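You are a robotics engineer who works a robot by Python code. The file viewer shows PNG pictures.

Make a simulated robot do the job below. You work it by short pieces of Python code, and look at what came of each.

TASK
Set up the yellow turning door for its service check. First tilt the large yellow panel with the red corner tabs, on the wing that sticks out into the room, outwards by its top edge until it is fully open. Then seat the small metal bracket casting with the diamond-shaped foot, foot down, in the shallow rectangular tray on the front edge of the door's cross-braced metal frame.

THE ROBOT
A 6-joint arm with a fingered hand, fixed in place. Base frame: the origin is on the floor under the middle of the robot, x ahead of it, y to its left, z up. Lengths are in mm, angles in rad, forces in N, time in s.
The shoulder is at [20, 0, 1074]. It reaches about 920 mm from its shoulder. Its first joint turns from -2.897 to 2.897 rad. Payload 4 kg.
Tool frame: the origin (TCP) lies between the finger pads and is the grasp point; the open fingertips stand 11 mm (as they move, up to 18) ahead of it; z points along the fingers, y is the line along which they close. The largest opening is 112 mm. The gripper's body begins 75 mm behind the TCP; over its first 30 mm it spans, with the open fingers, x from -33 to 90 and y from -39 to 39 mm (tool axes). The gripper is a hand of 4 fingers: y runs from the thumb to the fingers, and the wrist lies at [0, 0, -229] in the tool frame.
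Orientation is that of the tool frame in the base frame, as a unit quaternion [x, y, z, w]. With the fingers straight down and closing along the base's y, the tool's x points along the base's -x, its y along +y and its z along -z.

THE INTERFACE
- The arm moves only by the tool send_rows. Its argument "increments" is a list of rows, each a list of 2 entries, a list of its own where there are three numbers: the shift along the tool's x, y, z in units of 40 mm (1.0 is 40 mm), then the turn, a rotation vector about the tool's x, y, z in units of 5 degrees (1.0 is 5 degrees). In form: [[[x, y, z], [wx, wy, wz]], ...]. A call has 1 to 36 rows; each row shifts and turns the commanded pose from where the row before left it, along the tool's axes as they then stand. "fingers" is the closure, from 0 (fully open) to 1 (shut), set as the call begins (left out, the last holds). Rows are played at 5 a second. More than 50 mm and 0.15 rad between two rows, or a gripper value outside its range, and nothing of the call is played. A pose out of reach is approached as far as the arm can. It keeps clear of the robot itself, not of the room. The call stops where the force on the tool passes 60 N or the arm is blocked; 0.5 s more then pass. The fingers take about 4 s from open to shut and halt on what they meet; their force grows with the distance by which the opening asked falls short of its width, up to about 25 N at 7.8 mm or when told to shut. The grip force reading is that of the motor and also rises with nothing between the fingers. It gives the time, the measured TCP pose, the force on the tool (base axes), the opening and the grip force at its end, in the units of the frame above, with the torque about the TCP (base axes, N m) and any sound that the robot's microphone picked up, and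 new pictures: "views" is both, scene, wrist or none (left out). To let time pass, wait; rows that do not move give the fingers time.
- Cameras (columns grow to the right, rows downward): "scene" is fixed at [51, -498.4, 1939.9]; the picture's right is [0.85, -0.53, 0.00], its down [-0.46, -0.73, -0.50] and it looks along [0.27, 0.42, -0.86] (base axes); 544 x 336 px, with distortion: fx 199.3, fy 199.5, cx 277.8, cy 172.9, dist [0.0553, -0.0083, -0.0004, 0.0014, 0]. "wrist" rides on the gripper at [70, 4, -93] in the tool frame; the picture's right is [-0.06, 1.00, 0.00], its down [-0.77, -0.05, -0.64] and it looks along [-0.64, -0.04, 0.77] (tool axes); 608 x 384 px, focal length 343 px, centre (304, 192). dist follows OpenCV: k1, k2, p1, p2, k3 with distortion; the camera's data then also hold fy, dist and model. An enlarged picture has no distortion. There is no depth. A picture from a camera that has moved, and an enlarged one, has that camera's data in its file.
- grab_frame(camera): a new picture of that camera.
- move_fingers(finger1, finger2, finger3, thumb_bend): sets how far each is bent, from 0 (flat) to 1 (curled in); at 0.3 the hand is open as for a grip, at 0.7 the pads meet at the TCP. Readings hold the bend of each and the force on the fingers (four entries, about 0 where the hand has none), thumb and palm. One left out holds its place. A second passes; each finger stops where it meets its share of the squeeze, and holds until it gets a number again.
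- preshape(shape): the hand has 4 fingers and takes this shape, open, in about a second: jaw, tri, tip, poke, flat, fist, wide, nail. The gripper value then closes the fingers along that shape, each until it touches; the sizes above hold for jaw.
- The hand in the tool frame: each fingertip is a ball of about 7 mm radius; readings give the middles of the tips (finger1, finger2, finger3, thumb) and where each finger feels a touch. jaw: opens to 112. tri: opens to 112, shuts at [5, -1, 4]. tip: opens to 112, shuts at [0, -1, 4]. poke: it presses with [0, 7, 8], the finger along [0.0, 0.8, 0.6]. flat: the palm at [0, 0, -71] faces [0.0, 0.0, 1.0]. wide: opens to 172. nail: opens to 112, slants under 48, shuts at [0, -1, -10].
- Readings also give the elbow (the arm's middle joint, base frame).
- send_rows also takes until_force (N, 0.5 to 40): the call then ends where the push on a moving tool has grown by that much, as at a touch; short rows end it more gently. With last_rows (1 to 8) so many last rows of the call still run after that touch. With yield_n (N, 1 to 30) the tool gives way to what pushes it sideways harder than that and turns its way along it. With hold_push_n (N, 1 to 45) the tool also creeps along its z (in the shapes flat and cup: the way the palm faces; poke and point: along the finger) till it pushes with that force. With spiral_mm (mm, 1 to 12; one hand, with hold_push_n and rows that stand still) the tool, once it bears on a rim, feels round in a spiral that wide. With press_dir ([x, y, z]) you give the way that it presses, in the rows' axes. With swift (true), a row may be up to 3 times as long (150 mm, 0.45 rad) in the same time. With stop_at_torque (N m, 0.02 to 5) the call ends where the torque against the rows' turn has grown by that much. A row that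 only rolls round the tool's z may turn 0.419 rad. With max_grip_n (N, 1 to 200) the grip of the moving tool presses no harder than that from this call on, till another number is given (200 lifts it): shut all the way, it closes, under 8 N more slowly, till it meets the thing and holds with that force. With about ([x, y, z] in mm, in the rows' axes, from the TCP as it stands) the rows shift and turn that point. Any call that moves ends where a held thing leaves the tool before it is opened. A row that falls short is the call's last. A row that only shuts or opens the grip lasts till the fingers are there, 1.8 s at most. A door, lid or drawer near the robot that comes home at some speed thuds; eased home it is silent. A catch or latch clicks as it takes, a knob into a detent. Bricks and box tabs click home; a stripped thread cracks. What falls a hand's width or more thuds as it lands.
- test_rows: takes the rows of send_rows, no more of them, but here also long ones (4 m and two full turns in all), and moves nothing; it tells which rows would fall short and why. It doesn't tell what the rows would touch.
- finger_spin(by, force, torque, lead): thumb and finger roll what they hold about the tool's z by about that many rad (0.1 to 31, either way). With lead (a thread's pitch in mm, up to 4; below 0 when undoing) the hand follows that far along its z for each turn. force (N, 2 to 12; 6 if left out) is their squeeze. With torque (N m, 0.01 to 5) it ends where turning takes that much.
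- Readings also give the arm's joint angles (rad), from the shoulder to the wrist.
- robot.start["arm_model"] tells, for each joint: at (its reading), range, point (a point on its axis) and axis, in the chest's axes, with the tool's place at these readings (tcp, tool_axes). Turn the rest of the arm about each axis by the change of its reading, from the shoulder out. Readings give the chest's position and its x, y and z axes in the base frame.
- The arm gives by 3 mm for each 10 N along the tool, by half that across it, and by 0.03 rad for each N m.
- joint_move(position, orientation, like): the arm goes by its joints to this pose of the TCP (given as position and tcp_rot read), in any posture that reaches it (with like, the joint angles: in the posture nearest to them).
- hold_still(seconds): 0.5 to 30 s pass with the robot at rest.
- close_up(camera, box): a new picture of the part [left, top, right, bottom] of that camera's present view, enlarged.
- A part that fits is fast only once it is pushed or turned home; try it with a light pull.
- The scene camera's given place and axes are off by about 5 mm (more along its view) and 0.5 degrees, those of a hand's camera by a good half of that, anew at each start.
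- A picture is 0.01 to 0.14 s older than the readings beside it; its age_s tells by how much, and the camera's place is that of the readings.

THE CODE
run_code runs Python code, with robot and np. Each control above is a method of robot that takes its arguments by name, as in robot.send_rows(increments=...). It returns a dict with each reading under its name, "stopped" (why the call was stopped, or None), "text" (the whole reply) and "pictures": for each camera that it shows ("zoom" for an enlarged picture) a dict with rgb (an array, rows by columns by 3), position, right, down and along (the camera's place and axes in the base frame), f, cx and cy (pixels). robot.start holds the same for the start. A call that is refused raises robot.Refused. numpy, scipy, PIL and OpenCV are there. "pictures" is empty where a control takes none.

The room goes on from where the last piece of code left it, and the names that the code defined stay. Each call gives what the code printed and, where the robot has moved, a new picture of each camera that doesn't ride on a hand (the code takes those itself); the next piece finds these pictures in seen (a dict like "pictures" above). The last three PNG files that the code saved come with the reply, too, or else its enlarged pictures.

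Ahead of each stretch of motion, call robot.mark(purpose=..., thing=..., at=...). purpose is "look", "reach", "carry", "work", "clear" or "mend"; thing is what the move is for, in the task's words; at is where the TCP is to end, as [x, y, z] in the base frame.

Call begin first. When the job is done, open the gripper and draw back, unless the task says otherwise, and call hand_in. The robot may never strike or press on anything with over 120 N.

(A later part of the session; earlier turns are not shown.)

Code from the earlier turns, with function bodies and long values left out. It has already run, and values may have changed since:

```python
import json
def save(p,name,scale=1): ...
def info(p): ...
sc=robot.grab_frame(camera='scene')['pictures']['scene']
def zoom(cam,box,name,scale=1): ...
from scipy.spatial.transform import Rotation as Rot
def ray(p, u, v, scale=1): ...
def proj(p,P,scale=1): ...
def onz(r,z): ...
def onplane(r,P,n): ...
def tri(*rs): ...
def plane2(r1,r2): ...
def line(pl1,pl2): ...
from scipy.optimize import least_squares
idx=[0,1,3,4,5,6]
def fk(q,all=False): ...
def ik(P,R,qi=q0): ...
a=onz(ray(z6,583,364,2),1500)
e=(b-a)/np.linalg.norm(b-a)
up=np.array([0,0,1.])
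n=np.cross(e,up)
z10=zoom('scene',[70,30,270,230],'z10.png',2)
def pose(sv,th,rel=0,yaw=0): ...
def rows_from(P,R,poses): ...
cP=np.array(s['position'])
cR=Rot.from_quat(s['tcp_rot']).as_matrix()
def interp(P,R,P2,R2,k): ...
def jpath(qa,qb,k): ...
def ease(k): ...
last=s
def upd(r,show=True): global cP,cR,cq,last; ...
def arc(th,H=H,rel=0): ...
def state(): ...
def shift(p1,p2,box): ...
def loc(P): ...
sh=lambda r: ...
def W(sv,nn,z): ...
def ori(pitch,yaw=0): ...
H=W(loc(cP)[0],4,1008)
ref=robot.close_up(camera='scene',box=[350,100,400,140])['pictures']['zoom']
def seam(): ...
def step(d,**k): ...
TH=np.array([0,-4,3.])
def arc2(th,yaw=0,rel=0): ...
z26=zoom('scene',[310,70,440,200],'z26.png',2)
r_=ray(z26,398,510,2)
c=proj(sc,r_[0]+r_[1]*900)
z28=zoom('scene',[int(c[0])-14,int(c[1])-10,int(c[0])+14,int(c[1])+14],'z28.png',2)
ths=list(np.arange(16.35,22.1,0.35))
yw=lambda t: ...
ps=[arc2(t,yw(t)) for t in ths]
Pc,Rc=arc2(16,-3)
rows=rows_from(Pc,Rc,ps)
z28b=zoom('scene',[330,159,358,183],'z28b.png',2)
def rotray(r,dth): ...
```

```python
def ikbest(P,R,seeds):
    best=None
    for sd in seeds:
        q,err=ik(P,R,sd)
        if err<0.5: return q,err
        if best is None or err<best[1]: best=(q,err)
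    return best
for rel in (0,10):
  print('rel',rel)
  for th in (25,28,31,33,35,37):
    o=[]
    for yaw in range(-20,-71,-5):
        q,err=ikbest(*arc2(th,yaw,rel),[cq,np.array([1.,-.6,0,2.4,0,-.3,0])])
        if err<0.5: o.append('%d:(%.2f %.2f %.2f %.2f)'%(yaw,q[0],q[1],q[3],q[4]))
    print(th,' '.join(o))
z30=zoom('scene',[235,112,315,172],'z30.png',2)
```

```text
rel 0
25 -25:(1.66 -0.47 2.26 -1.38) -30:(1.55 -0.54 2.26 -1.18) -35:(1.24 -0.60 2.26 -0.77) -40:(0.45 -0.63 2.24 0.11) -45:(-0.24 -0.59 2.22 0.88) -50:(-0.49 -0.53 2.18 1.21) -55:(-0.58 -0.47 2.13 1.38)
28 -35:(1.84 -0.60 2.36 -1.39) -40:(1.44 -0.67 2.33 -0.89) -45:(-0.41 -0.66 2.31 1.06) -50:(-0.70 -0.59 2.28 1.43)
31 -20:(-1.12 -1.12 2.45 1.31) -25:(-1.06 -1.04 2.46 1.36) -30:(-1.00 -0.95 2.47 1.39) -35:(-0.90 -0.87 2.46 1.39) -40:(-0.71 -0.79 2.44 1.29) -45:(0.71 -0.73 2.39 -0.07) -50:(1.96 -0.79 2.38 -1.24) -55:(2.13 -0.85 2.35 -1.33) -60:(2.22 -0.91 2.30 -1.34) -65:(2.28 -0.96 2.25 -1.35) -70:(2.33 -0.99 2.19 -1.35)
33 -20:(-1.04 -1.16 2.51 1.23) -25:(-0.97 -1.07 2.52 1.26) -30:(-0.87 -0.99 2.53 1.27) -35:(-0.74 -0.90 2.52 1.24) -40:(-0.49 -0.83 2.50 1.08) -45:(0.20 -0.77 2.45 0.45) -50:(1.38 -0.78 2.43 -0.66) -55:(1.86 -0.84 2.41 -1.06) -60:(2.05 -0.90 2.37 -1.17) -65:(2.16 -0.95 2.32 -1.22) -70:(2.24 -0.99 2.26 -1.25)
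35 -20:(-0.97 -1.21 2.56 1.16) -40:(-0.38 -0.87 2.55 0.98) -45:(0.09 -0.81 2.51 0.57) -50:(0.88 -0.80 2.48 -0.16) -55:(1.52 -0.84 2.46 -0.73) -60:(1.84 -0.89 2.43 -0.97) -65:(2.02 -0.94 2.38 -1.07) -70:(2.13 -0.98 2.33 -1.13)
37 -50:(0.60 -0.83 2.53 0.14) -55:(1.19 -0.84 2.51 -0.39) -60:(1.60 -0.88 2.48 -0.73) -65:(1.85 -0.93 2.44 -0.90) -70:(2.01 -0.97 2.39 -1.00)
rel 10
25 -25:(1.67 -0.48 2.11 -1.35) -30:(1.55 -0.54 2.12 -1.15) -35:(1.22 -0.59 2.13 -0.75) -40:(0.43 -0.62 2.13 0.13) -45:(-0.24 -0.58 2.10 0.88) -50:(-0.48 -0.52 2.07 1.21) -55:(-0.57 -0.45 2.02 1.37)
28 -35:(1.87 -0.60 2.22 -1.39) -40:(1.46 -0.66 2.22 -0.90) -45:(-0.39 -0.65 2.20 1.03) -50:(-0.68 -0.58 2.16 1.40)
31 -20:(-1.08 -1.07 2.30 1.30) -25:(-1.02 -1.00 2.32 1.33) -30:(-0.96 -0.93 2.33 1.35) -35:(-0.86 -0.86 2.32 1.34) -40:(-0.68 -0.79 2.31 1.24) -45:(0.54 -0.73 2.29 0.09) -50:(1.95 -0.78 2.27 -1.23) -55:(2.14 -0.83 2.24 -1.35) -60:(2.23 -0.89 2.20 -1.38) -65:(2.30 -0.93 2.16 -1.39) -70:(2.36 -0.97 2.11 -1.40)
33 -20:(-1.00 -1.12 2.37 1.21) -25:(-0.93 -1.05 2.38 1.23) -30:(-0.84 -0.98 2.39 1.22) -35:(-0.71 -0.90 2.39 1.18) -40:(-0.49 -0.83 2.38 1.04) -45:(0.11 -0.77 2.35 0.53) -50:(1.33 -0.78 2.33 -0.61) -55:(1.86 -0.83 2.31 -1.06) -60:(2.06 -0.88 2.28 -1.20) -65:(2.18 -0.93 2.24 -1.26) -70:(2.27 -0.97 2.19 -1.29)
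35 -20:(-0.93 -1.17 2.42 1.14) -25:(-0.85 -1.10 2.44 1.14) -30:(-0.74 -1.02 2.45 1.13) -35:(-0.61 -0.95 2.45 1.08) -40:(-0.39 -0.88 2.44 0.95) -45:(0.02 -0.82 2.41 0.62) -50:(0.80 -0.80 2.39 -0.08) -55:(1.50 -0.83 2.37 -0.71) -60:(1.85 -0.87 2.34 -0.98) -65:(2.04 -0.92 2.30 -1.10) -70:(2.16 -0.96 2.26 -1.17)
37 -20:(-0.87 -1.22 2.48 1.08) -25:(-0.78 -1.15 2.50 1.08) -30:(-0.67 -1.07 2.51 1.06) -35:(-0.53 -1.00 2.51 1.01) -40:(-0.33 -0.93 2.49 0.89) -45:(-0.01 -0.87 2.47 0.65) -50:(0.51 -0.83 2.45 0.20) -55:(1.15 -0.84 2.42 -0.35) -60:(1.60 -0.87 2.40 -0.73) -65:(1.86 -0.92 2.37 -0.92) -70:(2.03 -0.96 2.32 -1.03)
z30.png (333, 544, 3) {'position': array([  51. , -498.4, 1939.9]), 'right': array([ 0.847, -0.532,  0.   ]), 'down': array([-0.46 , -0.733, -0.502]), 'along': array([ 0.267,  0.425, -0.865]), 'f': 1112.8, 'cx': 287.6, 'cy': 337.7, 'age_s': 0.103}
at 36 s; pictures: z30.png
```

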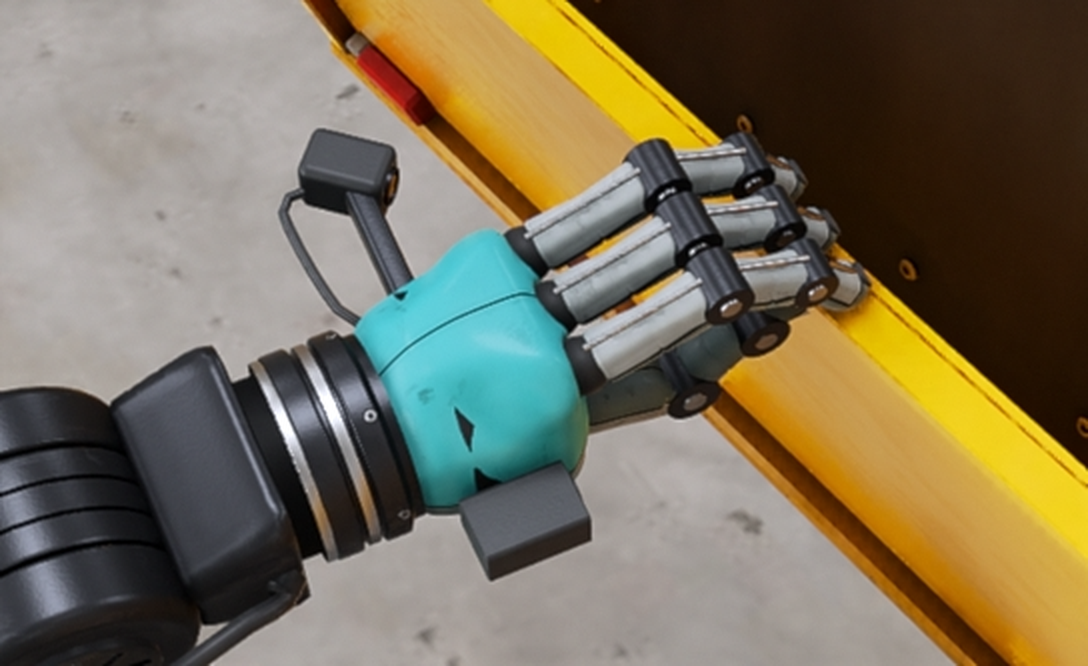

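```python
def plan_arc(q_s,th_s,ths,j1s,rels):
    Ps,Rs=fk(q_s); piv=Ps+Rs@TH; out=[];x=np.r_[q_s[[1,3,4,5,6]],0.]
    upS=Rot.from_rotvec(-e*np.radians(th_s)).as_matrix()@up
    for th,j1,rel in zip(ths,j1s,rels):
        Rr=Rot.from_rotvec(-e*np.radians(th-th_s)).as_matrix()
        def tgt(y):
            R=Rr@Rot.from_rotvec(e*np.radians(rel)).as_matrix()@Rot.from_rotvec(upS*y).as_matrix()@Rs
            return H+Rr@(piv-H)-R@TH,R
        def f(x):
            q=np.array([j1,x[0],0,*x[1:5]]);p,r=fk(q);P,R=tgt(x[5])
            return np.r_[p-P,300*Rot.from_matrix(r@R.T).as_rotvec()]
        x=least_squares(f,x).x
        out.append((*tgt(x[5]),np.array([j1,x[0],0,*x[1:5]]),np.degrees(x[5]),th))
    return (Ps,Rs),out
print(fk(cq)[0],cP)
def panelcoords(P,th):
    v=Rot.from_rotvec(e*np.radians(th)).as_matrix()@(P-H)+H;return loc(v)
ths=np.arange(22.8,37.5,0.45)
st,out=plan_arc(cq,22.44,ths,np.interp(ths,[22.44,27],[cq[0],1.42]),np.interp(ths,[22.44,37],[0,5]))
for P,R,q,y,th in out[::2]:
    print(round(th,1),round(y,1),q.round(2),'cam',panelcoords(P+R@np.array([88,-6,-92]),th).round()[1:],'palm',panelcoords(P+R@np.array([33,-20,-71]),th).round()[1:],'elbow',panelcoords(fk(q,True)[2][2],th).round()[1:])
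print(robot.test_rows(increments=rows_from(*st,[o[:2] for o in out]))['text'])
```

```text
[ 323.705 -171.777 1456.193] [ 322.8 -172.1 1457.1]
22.8 -4.4 [ 1.55 -0.41  0.    2.15 -1.35 -0.1  -0.05] cam [ -56. 1517.] palm [ -60. 1498.] elbow [-252. 1591.]
23.7 -10.8 [ 1.52 -0.49  0.    2.19 -1.21 -0.1   0.05] cam [ -43. 1518.] palm [ -53. 1498.] elbow [-249. 1585.]
24.6 -15.1 [ 1.5  -0.54  0.    2.22 -1.11 -0.1   0.11] cam [ -33. 1518.] palm [ -48. 1498.] elbow [-246. 1582.]
25.5 -18.5 [ 1.47 -0.59  0.    2.24 -1.02 -0.09  0.16] cam [ -26. 1518.] palm [ -44. 1499.] elbow [-245. 1582.]
26.4 -21.3 [ 1.44 -0.62  0.    2.26 -0.95 -0.09  0.2 ] cam [ -20. 1518.] palm [ -41. 1499.] elbow [-243. 1582.]
27.3 -23.7 [ 1.42 -0.65  0.    2.28 -0.89 -0.08  0.23] cam [ -14. 1518.] palm [ -37. 1499.] elbow [-241. 1583.]
28.2 -25.8 [ 1.42 -0.67  0.    2.29 -0.86 -0.07  0.26] cam [ -10. 1518.] palm [ -35. 1499.] elbow [-234. 1582.]
29.1 -27.8 [ 1.42 -0.7   0.    2.31 -0.82 -0.07  0.28] cam [  -5. 1518.] palm [ -32. 1499.] elbow [-228. 1582.]
30.0 -29.8 [ 1.42 -0.72  0.    2.32 -0.79 -0.06  0.3 ] cam [  -1. 1517.] palm [ -29. 1499.] elbow [-222. 1581.]
30.9 -31.6 [ 1.42 -0.74  0.    2.34 -0.76 -0.06  0.33] cam [   4. 1517.] palm [ -27. 1499.] elbow [-215. 1581.]
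31.8 -33.5 [ 1.42 -0.76  0.    2.35 -0.73 -0.05  0.35] cam [   8. 1517.] palm [ -24. 1499.] elbow [-209. 1580.]
32.7 -35.2 [ 1.42 -0.78  0.    2.37 -0.71 -0.04  0.37] cam [  12. 1517.] palm [ -22. 1499.] elbow [-202. 1580.]
33.6 -37.0 [ 1.42 -0.8   0.    2.38 -0.68 -0.04  0.39] cam [  16. 1516.] palm [ -19. 1499.] elbow [-196. 1579.]
34.5 -38.7 [ 1.42 -0.81  0.    2.39 -0.65 -0.03  0.41] cam [  20. 1516.] palm [ -17. 1499.] elbow [-190. 1579.]
35.4 -40.3 [ 1.42 -0.83  0.    2.41 -0.63 -0.02  0.43] cam [  23. 1516.] palm [ -15. 1499.] elbow [-183. 1578.]
36.3 -42.0 [ 1.42 -0.84  0.    2.42 -0.6  -0.01  0.45] cam [  27. 1515.] palm [ -12. 1499.] elbow [-177. 1578.]
37.2 -43.5 [ 1.42 -0.86  0.    2.43 -0.58 -0.01  0.47] cam [  31. 1515.] palm [ -10. 1499.] elbow [-170. 1578.]
would fall short: row 2, 3, 4, 5, 6, 7, 8, 9, 10, 11 (row 2: the arm would meet the robot's body; short by 4.0 mm and 0.07 rad; another posture of the arm reaches the last pose)
fingertips at the last pose, as now bent (base frame): [[233.0, -177.0, 1418.0], [221.0, -189.0, 1409.0], [209.0, -200.0, 1400.0], [229.0, -181.0, 1388.0]]
at 36 s; pictures: scene
```

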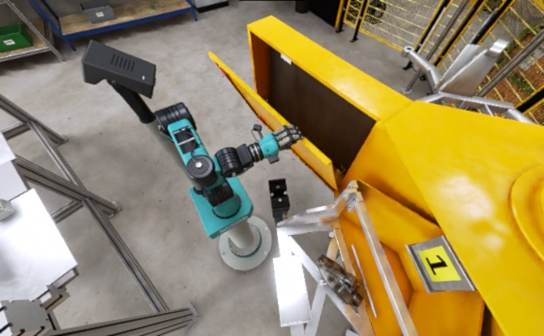

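```python
for uv in [(478,225),(493,118),(268,178),(295,45),(465,295),(358,178)]:
    print(onplane(ray(z10,*uv,2),[0,0,0],np.array([0,1,0])).round())
ths=np.arange(22.8,37.5,0.45)
for j1m,j1e in ((1.56,1.56),(1.65,1.65),(1.7,1.5),(1.75,1.75),(1.42,1.42),(1.2,1.2)):
  for relm in (0,-5,-10):
    st,out=plan_arc(cq,22.44,ths,np.interp(ths,[22.44,26,29],[cq[0],j1m,j1e]),np.interp(ths,[22.44,25,29,37],[0,relm,relm,3]))
    print(j1m,j1e,relm,round(max(o[2][3] for o in out),2),round(min(o[2][4] for o in out),2),robot.test_rows(increments=rows_from(*st,[o[:2] for o in out]))['text'].split('\n')[0][:230])
```

```text
[   9.    0. 1607.]
[  53.    0. 1673.]
[ -77.    0. 1679.]
[ -20.    0. 1739.]
[ -28.    0. 1558.]
[ -37.    0. 1664.]
1.56 1.56 0 2.44 -1.38 would fall short: row 2, 3, 4, 5, 6, 7, 8, 9, 10, 11, 12, 13 (row 2: the arm would meet the robot's body; short by 4.0 mm and 0.052 rad; another posture of the arm reaches the last pose)
1.56 1.56 -5 2.44 -1.39 would fall short: row 2, 3, 4, 5, 6, 7, 8, 9, 10, 11, 12, 13 (row 2: the arm would meet the robot's body; short by 4.0 mm and 0.052 rad; another posture of the arm reaches the last pose)
1.56 1.56 -10 2.46 -1.39 would fall short: row 2, 3, 4, 5, 6, 7, 8, 9, 10, 11, 12, 13 (row 2: the arm would meet the robot's body; short by 4.0 mm and 0.07 rad; another posture of the arm reaches the last pose)
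1.65 1.65 0 2.43 -1.41 would fall short: row 2, 3, 4, 5, 6, 7, 8, 9, 10, 11, 12, 13 (row 2: the arm would meet the robot's body; short by 4.0 mm and 0.035 rad; another posture of the arm reaches the last pose)
1.65 1.65 -5 2.43 -1.42 would fall short: row 3, 4, 5, 6, 7, 8, 9, 10, 11, 12, 13 (row 3: the arm would meet the robot's body; short by 4.0 mm and 0.035 rad; another posture of the arm reaches the last pose)
1.65 1.65 -10 2.46 -1.46 would fall short: row 3, 13, 17, 26 (row 3: the arm would meet the robot's body; short by 3.0 mm and 0.035 rad; another posture of the arm reaches the last pose)
1.7 1.5 0 2.44 -1.43 would fall short: row 10, 11, 12, 24, 26, 28, 33 (row 10: the arm would meet the robot's body; short by 4.0 mm and 0.052 rad; another posture of the arm reaches the last pose)
1.7 1.5 -5 2.44 -1.45 would fall short: row 10, 11, 12, 24, 26, 28, 32, 33 (row 10: the arm would meet the robot's body; short by 4.0 mm and 0.052 rad; another posture of the arm reaches the last pose)
1.7 1.5 -10 2.45 -1.64 would fall short: row 5, 6, 7, 8, 11, 12, 13, 14, 15, 16, 17, 18, 19, 20, 21, 22, 23, 24, 25 (row 5: joint 4 at its end (1 is at the shoulder); short by 6.0 mm and 0.07 rad; another posture of the arm reaches the last pose)
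1.75 1.75 0 2.41 -1.5 would fall short: row 14, 15, 17, 19 (row 14: the arm would meet the robot's body; short by 4.0 mm and 0.035 rad; another posture of the arm reaches the last pose)
1.75 1.75 -5 2.34 -2.27 would fall short: row 4, 9, 10, 11, 12, 13, 14, 15, 16, 17, 18, 19, 20, 21, 22, 23, 24, 25, 26, 27, 28, 29, 30, 31, 32, 33 (row 4: joint 4 at its end (1 is at the shoulder); short by 6.0 mm and 0.052 rad; no clear posture reaches 
1.75 1.75 -10 2.46 -2.27 would fall short: row 3, 11, 12, 13, 14, 15, 16, 17, 18, 19, 20, 21, 22, 23, 24, 25, 26, 27, 28, 29, 30, 31, 32, 33 (row 3: joint 4 at its end (1 is at the shoulder); short by 6.0 mm and 0.052 rad; no clear posture reaches the las
1.42 1.42 0 2.45 -1.34 would fall short: row 1, 2, 3, 4, 5, 6, 7, 8, 9, 30 (row 1: the arm would meet the robot's body; short by 2.0 mm and 0.052 rad; another posture of the arm reaches the last pose)
1.42 1.42 -5 2.45 -1.35 would fall short: row 1, 2, 3, 4, 5, 6, 7, 8, 9, 30 (row 1: the arm would meet the robot's body; short by 2.0 mm and 0.052 rad; another posture of the arm reaches the last pose)
1.42 1.42 -10 2.45 -1.35 would fall short: row 1, 2, 3, 4, 5, 6, 7, 8, 28, 32 (row 1: the arm would meet the robot's body; short by 2.0 mm and 0.052 rad; another posture of the arm reaches the last pose)
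1.2 1.2 0 2.46 -1.29 would fall short: row 1, 2, 3, 4, 5, 6, 7, 22, 26, 30 (row 1: the arm would meet the robot's body; short by 2.0 mm and 0.087 rad; no clear posture reaches the last pose from here; it does with the tool turned by [0.157, 0.157, 0.1
1.2 1.2 -5 2.46 -1.29 would fall short: row 1, 2, 3, 4, 5, 6, 7, 22, 26, 30 (row 1: the arm would meet the robot's body; short by 2.0 mm and 0.087 rad; no clear posture reaches the last pose from here; it does with the tool turned by [0.157, 0.157, 0.1
1.2 1.2 -10 2.46 -1.3 would fall short: row 1, 2, 3, 4, 5, 6, 7, 21, 25, 29, 33 (row 1: the arm would meet the robot's body; short by 2.0 mm and 0.087 rad; no clear posture reaches the last pose from here; it does with the tool turned by [0.157, 0.157,
at 36 s; pictures: scene
```

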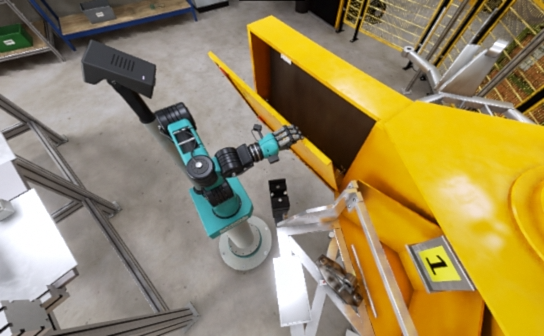

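```python
z31=zoom('scene',[120,90,280,240],'z31.png',2)
for z in (880,910,940): print(onz(ray(z10,628,530,2),z))
```

```text
z31.png (333, 544, 3) {'position': array([  51. , -498.4, 1939.9]), 'right': array([ 0.847, -0.532,  0.   ]), 'down': array([-0.46 , -0.733, -0.502]), 'along': array([ 0.267,  0.425, -0.865]), 'f': 446.1, 'cx': 441.5, 'cy': 183.5, 'age_s': 0.103}
[-73.407 171.337 880.   ]
[-69.886 152.38  910.   ]
[-66.365 133.424 940.   ]
at 36 s; pictures: z31.png
```

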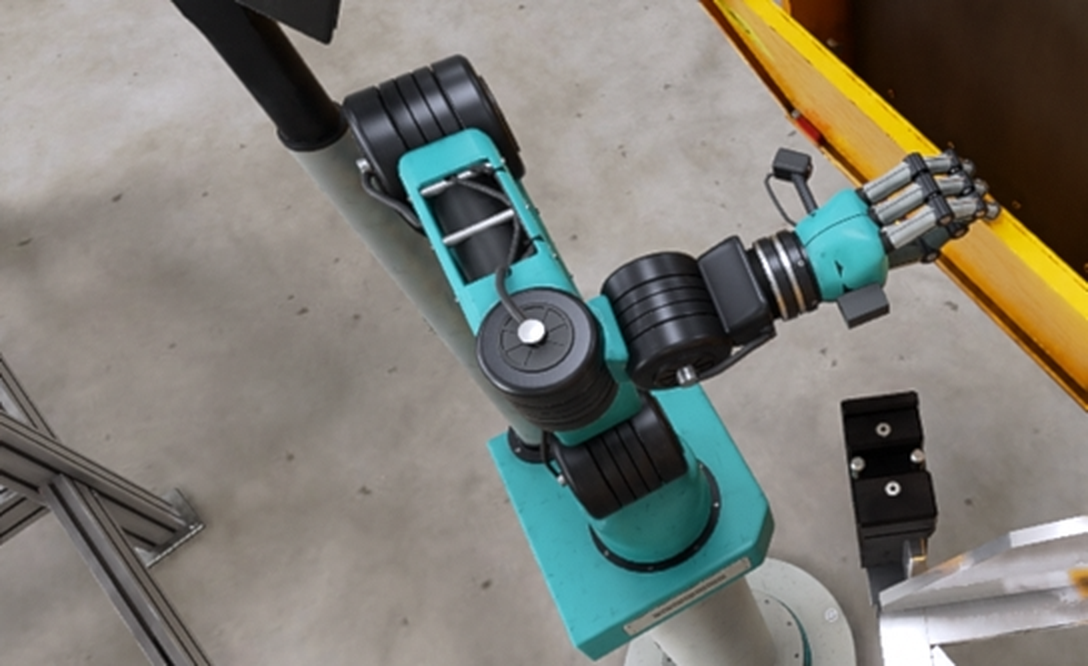

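```python
ths=np.arange(22.8,37.0,0.42)
for t1,j1m,t2,j1e in ((23.6,1.68,29,1.68),(24,1.70,29,1.70),(24,1.68,29,1.60),(24.5,1.70,29,1.62),(24.5,1.72,29,1.65),(25,1.72,28,1.62),(24,1.66,28,1.58)):
    st,out=plan_arc(cq,22.44,ths,np.interp(ths,[22.44,t1,t2-1.5,t2+1],[cq[0],j1m,j1m,j1e]),np.interp(ths,[22.44,37],[0,4]))
    print(t1,j1m,j1e,round(min(o[2][4] for o in out),2),np.round([o[3] for o in out[::4]],1),robot.test_rows(increments=rows_from(*st,[o[:2] for o in out]))['text'].split('\n')[0][:230])
```

```text
23.6 1.68 1.68 -1.58 [  6.3   0.4 -15.8 -23.  -28.6 -33.4 -37.7 -41.7 -45.4] would fall short: row 1, 7, 8, 9, 12, 17, 31 (row 1: joint 4 at its end (1 is at the shoulder); short by 3.0 mm and 0.052 rad; another posture of the arm reaches the last pose)
24 1.7 1.7 -2.29 [ 3.2  0.  14.8 22.6 28.3 33.1 37.3 41.  44.5] would fall short: row 2, 6, 7, 8, 9, 10, 11, 12, 13, 14, 15, 16, 17, 18, 19, 20, 21, 22, 24, 25, 26, 28, 29, 30, 31, 32, 33, 34 (row 2: joint 4 at its end (1 is at the shoulder); short by 4.0 mm and 0.017 rad; no clear posture rea
24 1.68 1.6 -2.38 [ 1.4  2.  18.3 26.9 39.2 45.4 49.3 52.8 56.2] would fall short: row 2, 6, 7, 8, 9, 10, 11, 12, 13, 14, 15, 16, 17, 18, 19, 20, 21, 22, 24, 25, 26, 28, 29, 30, 32, 33, 34 (row 2: joint 4 at its end (1 is at the shoulder); short by 4.0 mm and 0.052 rad; no clear posture reaches
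24.5 1.7 1.62 -2.36 [ 0.6  0.1 14.8 24.1 36.6 42.9 46.8 50.4 53.8] would fall short: row 3, 6, 7, 8, 9, 10, 11, 12, 13, 14, 15, 16, 17, 18, 19, 20, 21, 22, 24, 25, 26, 28, 29, 30, 32, 33, 34 (row 3: joint 4 at its end (1 is at the shoulder); short by 4.0 mm and 0.017 rad; no clear posture reaches
24.5 1.72 1.65 -2.34 [ 1.6 -1.1 11.2 21.1 33.  39.2 43.2 46.9 50.3] would fall short: row 2, 7, 8, 9, 10, 11, 12, 13, 14, 15, 16, 17, 18, 19, 20, 21, 22, 24, 25, 26, 28, 29, 30, 32, 33, 34 (row 2: joint 4 at its end (1 is at the shoulder); short by 4.0 mm and 0.052 rad; no clear posture reaches th
25 1.72 1.62 -2.36 [ 0.2  0.7 11.2 27.3 38.6 42.9 46.8 50.4 53.8] would fall short: row 3, 4, 7, 8, 9, 10, 11, 12, 13, 14, 15, 16, 17, 18, 19, 20, 21, 22, 24, 25, 26, 28, 29, 30, 32, 33, 34 (row 3: joint 4 at its end (1 is at the shoulder); short by 3.0 mm and 0.017 rad; no clear posture reaches
24 1.66 1.58 -2.4 [ 0.2 10.8 21.5 34.1 43.8 47.9 51.7 55.2 58.5] would fall short: row 3, 5, 6, 7, 8, 9, 10, 11, 12, 13, 14, 15, 16, 17, 18, 19, 20, 21, 22, 24, 25, 26, 28, 29, 30, 32, 33 (row 3: joint 4 at its end (1 is at the shoulder); short by 4.0 mm and 0.035 rad; no clear posture reaches
at 36 s; pictures: scene
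```

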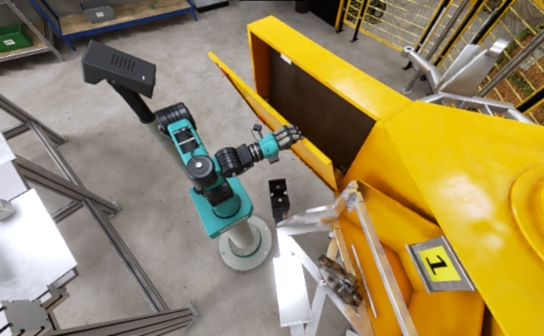

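```python
import re
def tipsof(rows):
    t=robot.test_rows(increments=rows)['text'];return np.array(json.loads(t.split('(base frame): ')[1].split('\n')[0]))
def cmdpose():
    T0=tipsof([[[0,0,0],[0,0,0]]]).mean(0)
    X=tipsof([[[50,0,0],[0,0,0]]]).mean(0)-T0;Z=tipsof([[[0,0,50],[0,0,0]]]).mean(0)-T0
    X/=np.linalg.norm(X);Z/=np.linalg.norm(Z);R=Rot.from_matrix(np.c_[X,np.cross(Z,X),Z]).as_matrix()
    return T0-R@np.mean(last['fingertips'],0),R
Pc,Rc=cmdpose();print(Pc,cP,Rot.from_matrix(Rc@cR.T).as_rotvec(),ik(Pc,Rc,cq),ik(cP,cR,cq),cq,arc2(22,yw(22))[0])
def plan_arc(q_s,th_s,ths,j1s,rels,j5min=-1.42):
    Ps,Rs=fk(q_s); piv=Ps+Rs@TH; out=[];x=np.r_[q_s[idx],0.]
    upS=Rot.from_rotvec(-e*np.radians(th_s)).as_matrix()@up; A=True
    for th,j1,rel in zip(ths,j1s,rels):
        Rr=Rot.from_rotvec(-e*np.radians(th-th_s)).as_matrix()
        def tgt(y):
            R=Rr@Rot.from_rotvec(e*np.radians(rel)).as_matrix()@Rot.from_rotvec(upS*y).as_matrix()@Rs
            return H+Rr@(piv-H)-R@TH,R
        def f(x,A):
            q=np.zeros(7);q[idx]=x[:6];p,r=fk(q);P,R=tgt(x[6])
            return np.r_[p-P,300*Rot.from_matrix(r@R.T).as_rotvec(),100*((q[4]-j5min) if A else (q[0]-j1))]
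        if A and j5min is not None:
            x2=least_squares(f,x,args=(True,)).x
            if x2[0]>j1: A=False
            else: x=x2
        else: A=False
        if not A: x=least_squares(f,x,args=(False,)).x
        q=np.zeros(7);q[idx]=x[:6]
        out.append((*tgt(x[6]),q,np.degrees(x[6]),th))
    return (Ps,Rs),out
ths=np.arange(22.8,37.0,0.42)
for j1m,j1e in ((1.68,1.68),(1.72,1.72),(1.72,1.65),(1.76,1.7),(1.76,1.62),(1.8,1.7)):
    st,out=plan_arc(cq,22.44,ths,np.interp(ths,[27,29.5],[j1m,j1e]),np.interp(ths,[22.44,37],[0,4]))
    print(j1m,j1e,np.round([o[2][0] for o in out[:8]],2),np.round([o[3] for o in out[::4]],1),robot.test_rows(increments=rows_from(*st,[o[:2] for o in out]))['text'].split('\n')[0][:230])
```

```text
Traceback (most recent call last):
  File "code40", line 10, in <module>
    Pc,Rc=cmdpose();print(Pc,cP,Rot.from_matrix(Rc@cR.T).as_rotvec(),ik(Pc,Rc,cq),ik(cP,cR,cq),cq,arc2(22,yw(22))[0])
          ~~~~~~~^^
  File "code40", line 7, in cmdpose
    X=tipsof([[[50,0,0],[0,0,0]]]).mean(0)-T0;Z=tipsof([[[0,0,50],[0,0,0]]]).mean(0)-T0
      ~~~~~~^^^^^^^^^^^^^^^^^^^^^^
  File "code40", line 4, in tipsof
    t=robot.test_rows(increments=rows)['text'];return np.array(json.loads(t.split('(base frame): ')[1].split('\n')[0]))
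      ~~~~~~~~~~~~~~~^^^^^^^^^^^^^^^^^
Refused: 50 is not a number from -37.5 to 37.5
at 36 s; pictures: scene
```

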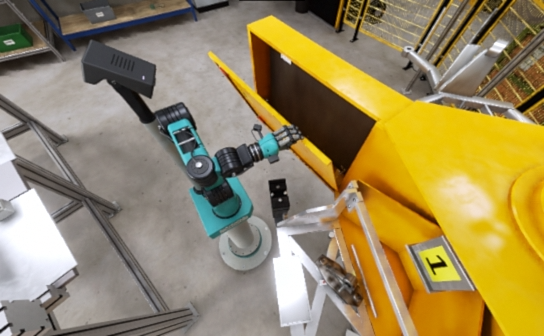

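```python
def cmdpose():
    T0=tipsof([[[0,0,0],[0,0,0]]]).mean(0)
    X=tipsof([[[25,0,0],[0,0,0]]]).mean(0)-T0;Z=tipsof([[[0,0,25],[0,0,0]]]).mean(0)-T0
    X/=np.linalg.norm(X);Z/=np.linalg.norm(Z);R=Rot.from_matrix(np.c_[X,np.cross(Z,X),Z]).as_matrix()
    return T0-R@np.mean(last['fingertips'],0),R
Pc,Rc=cmdpose();print(Pc,cP,Rot.from_matrix(Rc@cR.T).as_rotvec(),ik(Pc,Rc,cq),ik(cP,cR,cq),cq,arc2(22,yw(22))[0])
def plan_arc(q_s,th_s,ths,j1s,rels,j5min=-1.42):
    Ps,Rs=fk(q_s); piv=Ps+Rs@TH; out=[];x=np.r_[q_s[idx],0.]
    upS=Rot.from_rotvec(-e*np.radians(th_s)).as_matrix()@up; A=True
    for th,j1,rel in zip(ths,j1s,rels):
        Rr=Rot.from_rotvec(-e*np.radians(th-th_s)).as_matrix()
        def tgt(y):
            R=Rr@Rot.from_rotvec(e*np.radians(rel)).as_matrix()@Rot.from_rotvec(upS*y).as_matrix()@Rs
            return H+Rr@(piv-H)-R@TH,R
        def f(x,A):
            q=np.zeros(7);q[idx]=x[:6];p,r=fk(q);P,R=tgt(x[6])
            return np.r_[p-P,300*Rot.from_matrix(r@R.T).as_rotvec(),100*((q[4]-j5min) if A else (q[0]-j1))]
        if A and j5min is not None:
            x2=least_squares(f,x,args=(True,)).x
            if x2[0]>j1: A=False
            else: x=x2
        else: A=False
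        if not A: x=least_squares(f,x,args=(False,)).x
        q=np.zeros(7);q[idx]=x[:6]
        out.append((*tgt(x[6]),q,np.degrees(x[6]),th))
    return (Ps,Rs),out
ths=np.arange(22.8,37.0,0.42)
for j1m,j1e in ((1.68,1.68),(1.72,1.72),(1.72,1.65),(1.76,1.7),(1.76,1.62),(1.8,1.7)):
    st,out=plan_arc(cq,22.44,ths,np.interp(ths,[27,29.5],[j1m,j1e]),np.interp(ths,[22.44,37],[0,4]))
    print(j1m,j1e,np.round([o[2][0] for o in out[:8]],2),np.round([o[3] for o in out[::4]],1),robot.test_rows(increments=rows_from(*st,[o[:2] for o in out]))['text'].split('\n')[0][:230])
```

```text
[ 329.058 -171.552 1460.661] [ 322.8 -172.1 1457.1] [-0.001 -0.008 -0.007] (array([ 1.519, -0.353,  0.   ,  2.115, -1.386, -0.113, -0.09 ]), np.float64(4.133247548855458e-13)) (array([ 1.571, -0.346,  0.   ,  2.122, -1.445, -0.096, -0.105]), np.float64(2.9912607414721497e-13)) [ 1.564 -0.347  0.     2.126 -1.438 -0.098 -0.108] [ 326.308 -171.713 1458.51 ]
1.68 1.68 [1.58 1.59 1.61 1.63 1.65 1.67 1.68 1.68] [ -1.8  -6.6 -15.8 -23.  -28.6 -33.4 -37.7 -41.7 -45.4] would fall short: row 11, 12, 17, 28 (row 11: the arm would meet the robot's body; short by 4.0 mm and 0.035 rad; another posture of the arm reaches the last pose)
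1.72 1.72 [1.58 1.59 1.61 1.63 1.65 1.67 1.7  1.72] [ -1.8  -6.6 -13.9 -22.4 -28.6 -33.7 -38.1 -42.2 -46.1] would fall short: row 13, 14, 15, 17 (row 13: the arm would meet the robot's body; short by 3.0 mm and 0.035 rad; another posture of the arm reaches the last pose)
1.72 1.65 [1.58 1.59 1.61 1.63 1.65 1.67 1.7  1.72] [ -1.8  -6.6 -13.9 -22.8 -28.6 -33.2 -37.4 -41.2 -44.9] would fall short: row 14, 15, 17, 27, 33 (row 14: the arm would meet the robot's body; short by 3.0 mm and 0.017 rad; another posture of the arm reaches the last pose)
1.76 1.7 [1.58 1.59 1.61 1.63 1.65 1.67 1.7  1.72] [ -1.8  -6.6 -12.1 -22.1 -28.6 -33.5 -37.9 -41.9 -45.7] would fall short: row 14, 15, 17 (row 14: the arm would meet the robot's body; short by 4.0 mm and 0.035 rad; another posture of the arm reaches the last pose)
1.76 1.62 [1.58 1.59 1.61 1.63 1.65 1.67 1.7  1.72] [ -1.8  -6.6 -12.1 -22.6 -28.6 -33.1 -37.1 -40.9 -44.4] would fall short: row 14, 15, 17, 26, 28, 32, 33 (row 14: the arm would meet the robot's body; short by 4.0 mm and 0.035 rad; another posture of the arm reaches the last pose)
1.8 1.7 [1.58 1.59 1.61 1.63 1.65 1.67 1.7  1.72] [ -1.8  -6.6 -12.1 -21.6 -28.6 -33.5 -37.9 -41.9 -45.7] would fall short: row 14, 15, 17 (row 14: the arm would meet the robot's body; short by 3.0 mm and 0.035 rad; another posture of the arm reaches the last pose)
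at 36 s; pictures: scene
```

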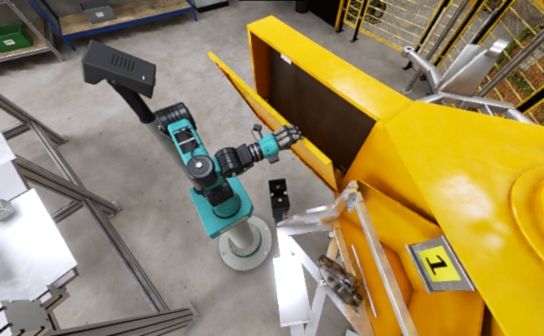

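```python
TH=np.array([0,-11,3.])
def path(Ps,Rs,th_s,items):
    piv=Ps+Rs@TH;upS=Rot.from_rotvec(-e*np.radians(th_s)).as_matrix()@up;o=[]
    for th,ds,dyaw,dr in items:
        Rr=Rot.from_rotvec(-e*np.radians(th-th_s)).as_matrix()
        R=Rr@Rot.from_rotvec(upS*np.radians(dyaw)).as_matrix()@Rs
        o.append((H+Rr@(piv+upS*dr-H)+e*ds-R@TH,R))
    return o
def mastgap(q):
    E=fk(q,True)[2][2];u=np.array([np.cos(q[0]),-np.sin(q[0])]);v=np.array([-70,155])-np.array([20,0])
    return round(-(E[:2]-[20,0])@u),round(-v@u),round(abs(u[0]*v[1]-u[1]*v[0]))
A_=[(22.44+3*t,-102*t,0,min(1,t*8)*2) for t in ease(20)]
B_=[(th,-102,-max(0,th-27.5)*2.7,2) for th in np.arange(26.2,37.3,0.72)]
ps=path(cP,cR,22.44,A_+B_);q=cq
for it,(P,R) in list(zip(A_+B_,ps))[::2]:
    q,err=ik(P,R,q);print(np.round(it,1),q.round(2),round(err,1),mastgap(q),'elbow',panelcoords(fk(q,True)[2][2],it[0]).round()[1:])
print(len(ps),robot.test_rows(increments=rows_from(cP,cR,ps))['text'])
```

```text
[22.5 -1.6  0.   0.3] [ 1.57 -0.34  0.    2.12 -1.45 -0.1  -0.11] 0.0 (95, 155, 90) elbow [-253. 1596.]
[22.7 -9.4  0.   1.5] [ 1.58 -0.32  0.    2.11 -1.46 -0.1  -0.12] 0.0 (87, 154, 92) elbow [-250. 1599.]
[ 23.1 -21.1   0.    2. ] [ 1.59 -0.29  0.    2.1  -1.47 -0.11 -0.14] 0.6 (75, 153, 93) elbow [-247. 1603.]
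[ 23.4 -33.1   0.    2. ] [ 1.59 -0.26  0.    2.09 -1.47 -0.11 -0.15] 1.9 (63, 153, 93) elbow [-243. 1607.]
[ 23.8 -45.    0.    2. ] [ 1.59 -0.23  0.    2.07 -1.47 -0.12 -0.17] 3.3 (51, 154, 92) elbow [-241. 1611.]
[ 24.1 -57.    0.    2. ] [ 1.59 -0.19  0.    2.06 -1.47 -0.13 -0.18] 4.7 (39, 154, 92) elbow [-238. 1615.]
[ 24.5 -68.9   0.    2. ] [ 1.59 -0.16  0.    2.04 -1.47 -0.14 -0.2 ] 6.1 (27, 154, 92) elbow [-235. 1618.]
[ 24.8 -80.9   0.    2. ] [ 1.59 -0.13  0.    2.02 -1.47 -0.14 -0.21] 7.5 (15, 154, 92) elbow [-232. 1620.]
[ 25.2 -92.6   0.    2. ] [ 1.59 -0.1   0.    2.   -1.47 -0.15 -0.21] 8.8 (3, 154, 92) elbow [-230. 1623.]
[  25.4 -100.4    0.     2. ] [ 1.59 -0.08  0.    1.99 -1.47 -0.15 -0.22] 9.7 (-5, 154, 92) elbow [-228. 1624.]
[  26.2 -102.     0.     2. ] [ 1.59 -0.08  0.    2.01 -1.47 -0.17 -0.23] 15.1 (-5, 153, 93) elbow [-220. 1627.]
[  27.6 -102.    -0.4    2. ] [ 1.61 -0.09  0.    2.05 -1.47 -0.19 -0.25] 24.0 (-1, 152, 96) elbow [-204. 1632.]
[  29.1 -102.    -4.3    2. ] [ 1.65 -0.12  0.    2.12 -1.47 -0.21 -0.26] 21.2 (10, 147, 102) elbow [-186. 1636.]
[  30.5 -102.    -8.2    2. ] [ 1.69 -0.15  0.    2.19 -1.47 -0.23 -0.26] 18.6 (21, 143, 108) elbow [-168. 1639.]
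[  32. -102.  -12.    2.] [ 1.74 -0.18  0.    2.25 -1.47 -0.25 -0.25] 16.1 (32, 138, 115) elbow [-149. 1640.]
[  33.4 -102.   -15.9    2. ] [ 1.78 -0.2   0.    2.31 -1.47 -0.27 -0.25] 13.6 (42, 132, 121) elbow [-130. 1641.]
[  34.8 -102.   -19.8    2. ] [ 1.83 -0.23  0.    2.37 -1.47 -0.28 -0.23] 11.1 (52, 127, 127) elbow [-110. 1640.]
[  36.3 -102.   -23.7    2. ] [ 1.88 -0.25  0.    2.42 -1.47 -0.29 -0.22] 8.5 (62, 120, 133) elbow [ -90. 1637.]
36 would fall short: row 17, 21, 22 (row 17: joint 4 at its end (1 is at the shoulder); short by 7.0 mm and 0.0 rad; no clear posture reaches the last pose from here; it does with the tool turned by [0.122, 0.209, 0.105] rad about the base axes)
fingertips at the last pose, as now bent (base frame): [[238.0, -274.0, 1419.0], [231.0, -290.0, 1412.0], [222.0, -305.0, 1404.0], [239.0, -284.0, 1390.0]]
at 36 s; pictures: scene
```

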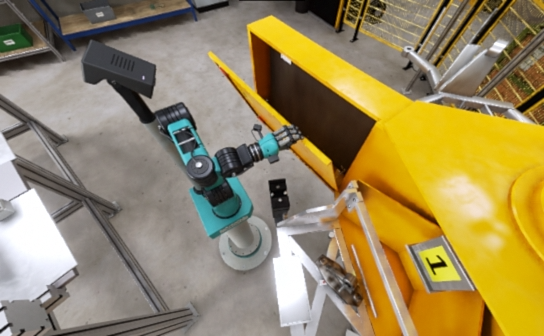

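```python
A_=[(22.44+3*t,-102*t,-8*t**0.8,min(1,t*8)*2) for t in ease(20)]
B_=[(th,-102,-8-(th-25.44)*2.1,2) for th in np.arange(26.2,37.3,0.72)]
ps=path(cP,cR,22.44,A_+B_);q=cq
for it,(P,R) in list(zip(A_+B_,ps))[1::2]:
    q,err=ik(P,R,q);print(np.round(it,1),q.round(2),round(err,1),mastgap(q),'elbow',panelcoords(fk(q,True)[2][2],it[0]).round()[1:],'cam',panelcoords(P+R@np.array([88,-6,-92]),it[0]).round()[1:])
print(len(ps),robot.test_rows(increments=rows_from(cP,cR,ps))['text'])
```

```text
[22.6 -4.8 -0.7  0.8] [ 1.57 -0.34  0.    2.12 -1.44 -0.1  -0.1 ] 0.0 (95, 155, 90) elbow [-252. 1596.] cam [ -64. 1519.]
[ 22.9 -15.1  -1.7   2. ] [ 1.58 -0.33  0.    2.11 -1.43 -0.11 -0.1 ] 0.0 (90, 154, 91) elbow [-249. 1599.] cam [ -62. 1520.]
[ 23.2 -27.1  -2.8   2. ] [ 1.58 -0.31  0.    2.11 -1.41 -0.11 -0.11] 0.0 (82, 154, 92) elbow [-245. 1602.] cam [ -60. 1520.]
[ 23.6 -39.   -3.7   2. ] [ 1.58 -0.29  0.    2.1  -1.4  -0.12 -0.11] 0.0 (74, 154, 92) elbow [-241. 1606.] cam [ -58. 1520.]
[ 23.9 -51.   -4.6   2. ] [ 1.59 -0.26  0.    2.09 -1.39 -0.13 -0.12] 0.0 (66, 154, 92) elbow [-238. 1609.] cam [ -56. 1520.]
[ 24.3 -63.   -5.4   2. ] [ 1.59 -0.24  0.    2.09 -1.39 -0.14 -0.12] 0.0 (57, 153, 93) elbow [-235. 1612.] cam [ -55. 1520.]
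[ 24.6 -74.9  -6.3   2. ] [ 1.59 -0.22  0.    2.08 -1.38 -0.15 -0.13] 0.0 (48, 153, 93) elbow [-231. 1615.] cam [ -53. 1520.]
[ 25.  -86.9  -7.    2. ] [ 1.59 -0.2   0.    2.06 -1.37 -0.16 -0.13] 0.0 (39, 153, 93) elbow [-228. 1618.] cam [ -51. 1520.]
[ 25.3 -97.2  -7.7   2. ] [ 1.59 -0.18  0.    2.05 -1.36 -0.17 -0.14] 0.0 (31, 153, 93) elbow [-226. 1620.] cam [ -50. 1520.]
[  25.4 -102.    -8.     2. ] [ 1.59 -0.17  0.    2.05 -1.36 -0.17 -0.14] 0.0 (28, 153, 93) elbow [-224. 1621.] cam [ -49. 1520.]
[  26.9 -102.   -11.1    2. ] [ 1.63 -0.2   0.    2.11 -1.35 -0.2  -0.14] 0.0 (39, 150, 99) elbow [-206. 1625.] cam [ -43. 1520.]
[  28.4 -102.   -14.1    2. ] [ 1.67 -0.22  0.    2.17 -1.35 -0.22 -0.13] 0.0 (49, 146, 104) elbow [-188. 1627.] cam [ -37. 1520.]
[  29.8 -102.   -17.2    2. ] [ 1.7  -0.25  0.    2.22 -1.35 -0.24 -0.13] 0.0 (59, 142, 110) elbow [-170. 1629.] cam [ -30. 1520.]
[  31.2 -102.   -20.2    2. ] [ 1.74 -0.27  0.    2.27 -1.34 -0.26 -0.12] 0.0 (69, 138, 115) elbow [-151. 1629.] cam [ -24. 1520.]
[  32.7 -102.   -23.2    2. ] [ 1.78 -0.3   0.    2.32 -1.34 -0.27 -0.1 ] 0.0 (78, 133, 120) elbow [-131. 1628.] cam [ -17. 1520.]
[  34.1 -102.   -26.2    2. ] [ 1.82 -0.32  0.    2.37 -1.34 -0.28 -0.09] 0.0 (86, 128, 125) elbow [-112. 1627.] cam [ -11. 1520.]
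[  35.6 -102.   -29.3    2. ] [ 1.86 -0.34  0.    2.41 -1.34 -0.29 -0.07] 0.0 (94, 123, 130) elbow [ -92. 1624.] cam [  -4. 1520.]
[  37.  -102.   -32.3    2. ] [ 1.9  -0.36  0.    2.45 -1.33 -0.3  -0.05] 0.0 (102, 118, 135) elbow [ -72. 1620.] cam [   3. 1520.]
36 every row is in reach
fingertips at the last pose, as now bent (base frame): [[240.0, -276.0, 1420.0], [231.0, -291.0, 1411.0], [222.0, -305.0, 1403.0], [240.0, -284.0, 1390.0]]
at 36 s; pictures: scene
```

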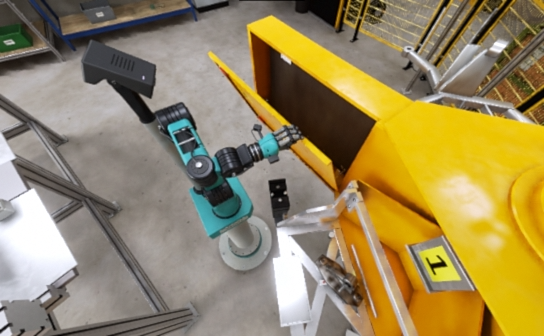

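```python
ROWS=rows_from(cP,cR,ps);PS=ps
robot.mark(purpose='work',thing='large yellow panel',at=ps[-3][0].round().tolist())
upd(robot.send_rows(increments=ROWS[:7],fingers=0.84)); state();print(loc(cP),loc(PS[6][0]))
z25=zoom('wrist',[200,80,420,250],'z25.png',2)
p=robot.close_up(camera='scene',box=[350,100,400,140])['pictures']['zoom'];print(shift(ref,p,(325,170,375,230)))
```

```text
clock: 37.4
position: [317.0, -202.3, 1455.8]
tcp_rot: [0.557, 0.401, 0.494, 0.533]
wrist_force: [-23.7, 6.9, -14.3]
moment: [0.09, 0.66, 0.18]
width: 17.5
grip_force: 0.0
shape: jaw
bend: [0.66, 0.65, 0.65, 0.64]
finger forces: [0.0, 0.1, 0.0, 0.0, 27.1, 0.1]
fingertips: [[19.7, 13.3, 3.6], [0.7, 13.7, 3.2], [-19.0, 13.4, 4.4], [0.2, -18.4, 4.2]]
touch: [-, -, -, [5.1, -21.0, 11.7]]
joint angles: [1.585, -0.309, 0.0, 2.093, -1.401, -0.096, -0.087]
elbow: [19.1, 84.0, 1458.2]
joints allow a turn about the tool's z of: [2.967, -2.793]
chest position: [-0.3, 0.0, 1074.6]
chest axes: [[1.0, 0.0, 0.0008], [0.0, 1.0, -0.0002], [-0.0008, 0.0002, 1.0]]
theta 23.48 dr 2.6 de -29.7  F tan 26.6 rad -4.0 e 9.5
[ 111.703 -197.311 1455.8  ] [ 107.969 -196.512 1455.609]
z25.png (384, 608, 3) {'position': array([ 239.7, -115.8, 1463.9]), 'right': array([-0.094, -0.171,  0.981]), 'down': array([-0.769, -0.613, -0.181]), 'along': array([ 0.632, -0.771, -0.074]), 'f': 775.2, 'cx': 290.4, 'cy': 253.0, 'age_s': 0.118}
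(array([-0.188,  0.025]), 0.882)
at 37 s; pictures: scene, z25.png
```

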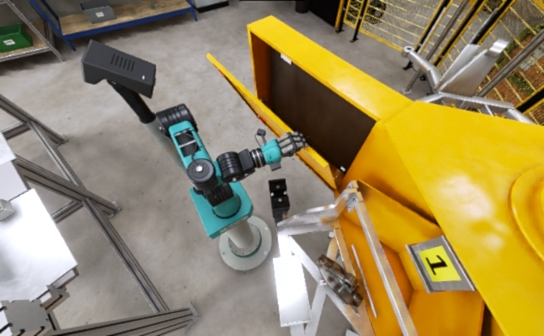

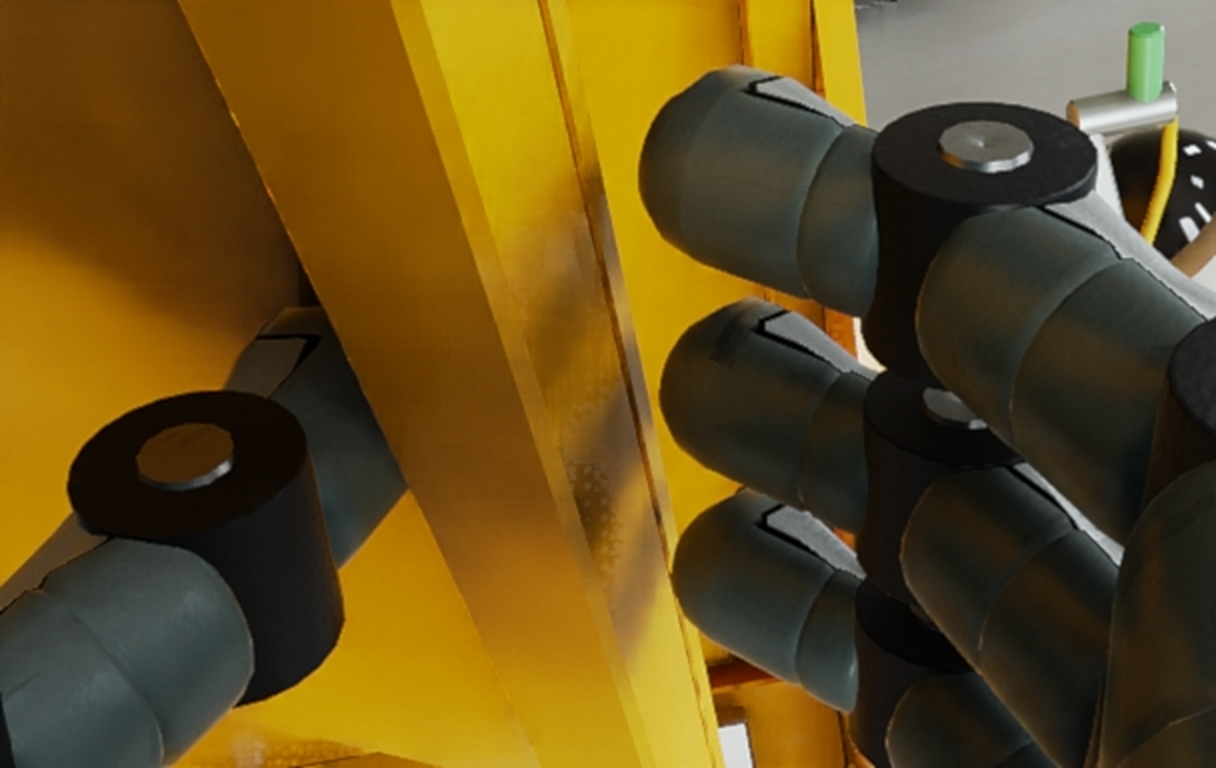

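```python
upd(robot.send_rows(increments=ROWS[7:32])); state();print(loc(cP),loc(PS[31][0]))
z25=zoom('wrist',[200,80,420,250],'z25.png',2)
z28c=zoom('scene',[330,159,358,183],'z28c.png',2)
p=robot.close_up(camera='scene',box=[350,100,400,140])['pictures']['zoom'];print(shift(ref,p,(325,170,375,230)))
```

```text
clock: 42.9
position: [247.2, -281.1, 1406.2]
tcp_rot: [0.631, 0.199, 0.473, 0.582]
wrist_force: [-22.6, 8.9, -28.4]
moment: [0.08, 0.69, 0.17]
width: 16.5
grip_force: 0.1
shape: jaw
bend: [0.66, 0.65, 0.65, 0.65]
finger forces: [0.0, 0.0, 0.0, 0.0, 44.8, 0.0]
fingertips: [[19.7, 13.3, 3.6], [0.7, 13.7, 3.2], [-19.0, 13.4, 4.4], [-0.8, -14.9, 3.5]]
touch: [-, -, -, [2.8, -15.7, 9.3]]
joint angles: [1.817, -0.333, 0.0, 2.37, -1.321, -0.262, -0.077]
elbow: [41.8, 89.5, 1455.7]
joints allow a turn about the tool's z of: [2.967, -2.967]
chest position: [-0.2, -0.1, 1074.6]
chest axes: [[1.0, 0.0, 0.0007], [0.0, 1.0, -0.0001], [-0.0007, 0.0001, 1.0]]
theta 34.35 dr -1.8 de -100.1  F tan 33.7 rad -11.3 e 11.4
[  41.335 -275.604 1406.2  ] [  38.841 -276.259 1410.511]
z25.png (384, 608, 3) {'position': array([ 204.3, -175. , 1423.5]), 'right': array([-0.331, -0.295,  0.896]), 'down': array([-0.879, -0.249, -0.406]), 'along': array([ 0.343, -0.922, -0.177]), 'f': 775.2, 'cx': 290.4, 'cy': 253.0, 'age_s': 0.12}
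z28c.png (333, 544, 3) {'position': array([  51. , -498.4, 1939.9]), 'right': array([ 0.847, -0.532,  0.   ]), 'down': array([-0.46 , -0.733, -0.502]), 'along': array([ 0.267,  0.425, -0.865]), 'f': 2787.7, 'cx': -646.4, 'cy': 192.6, 'age_s': 0.128}
(array([-0.183,  0.012]), 0.879)
at 43 s; pictures: scene, z25.png, z28c.png
```

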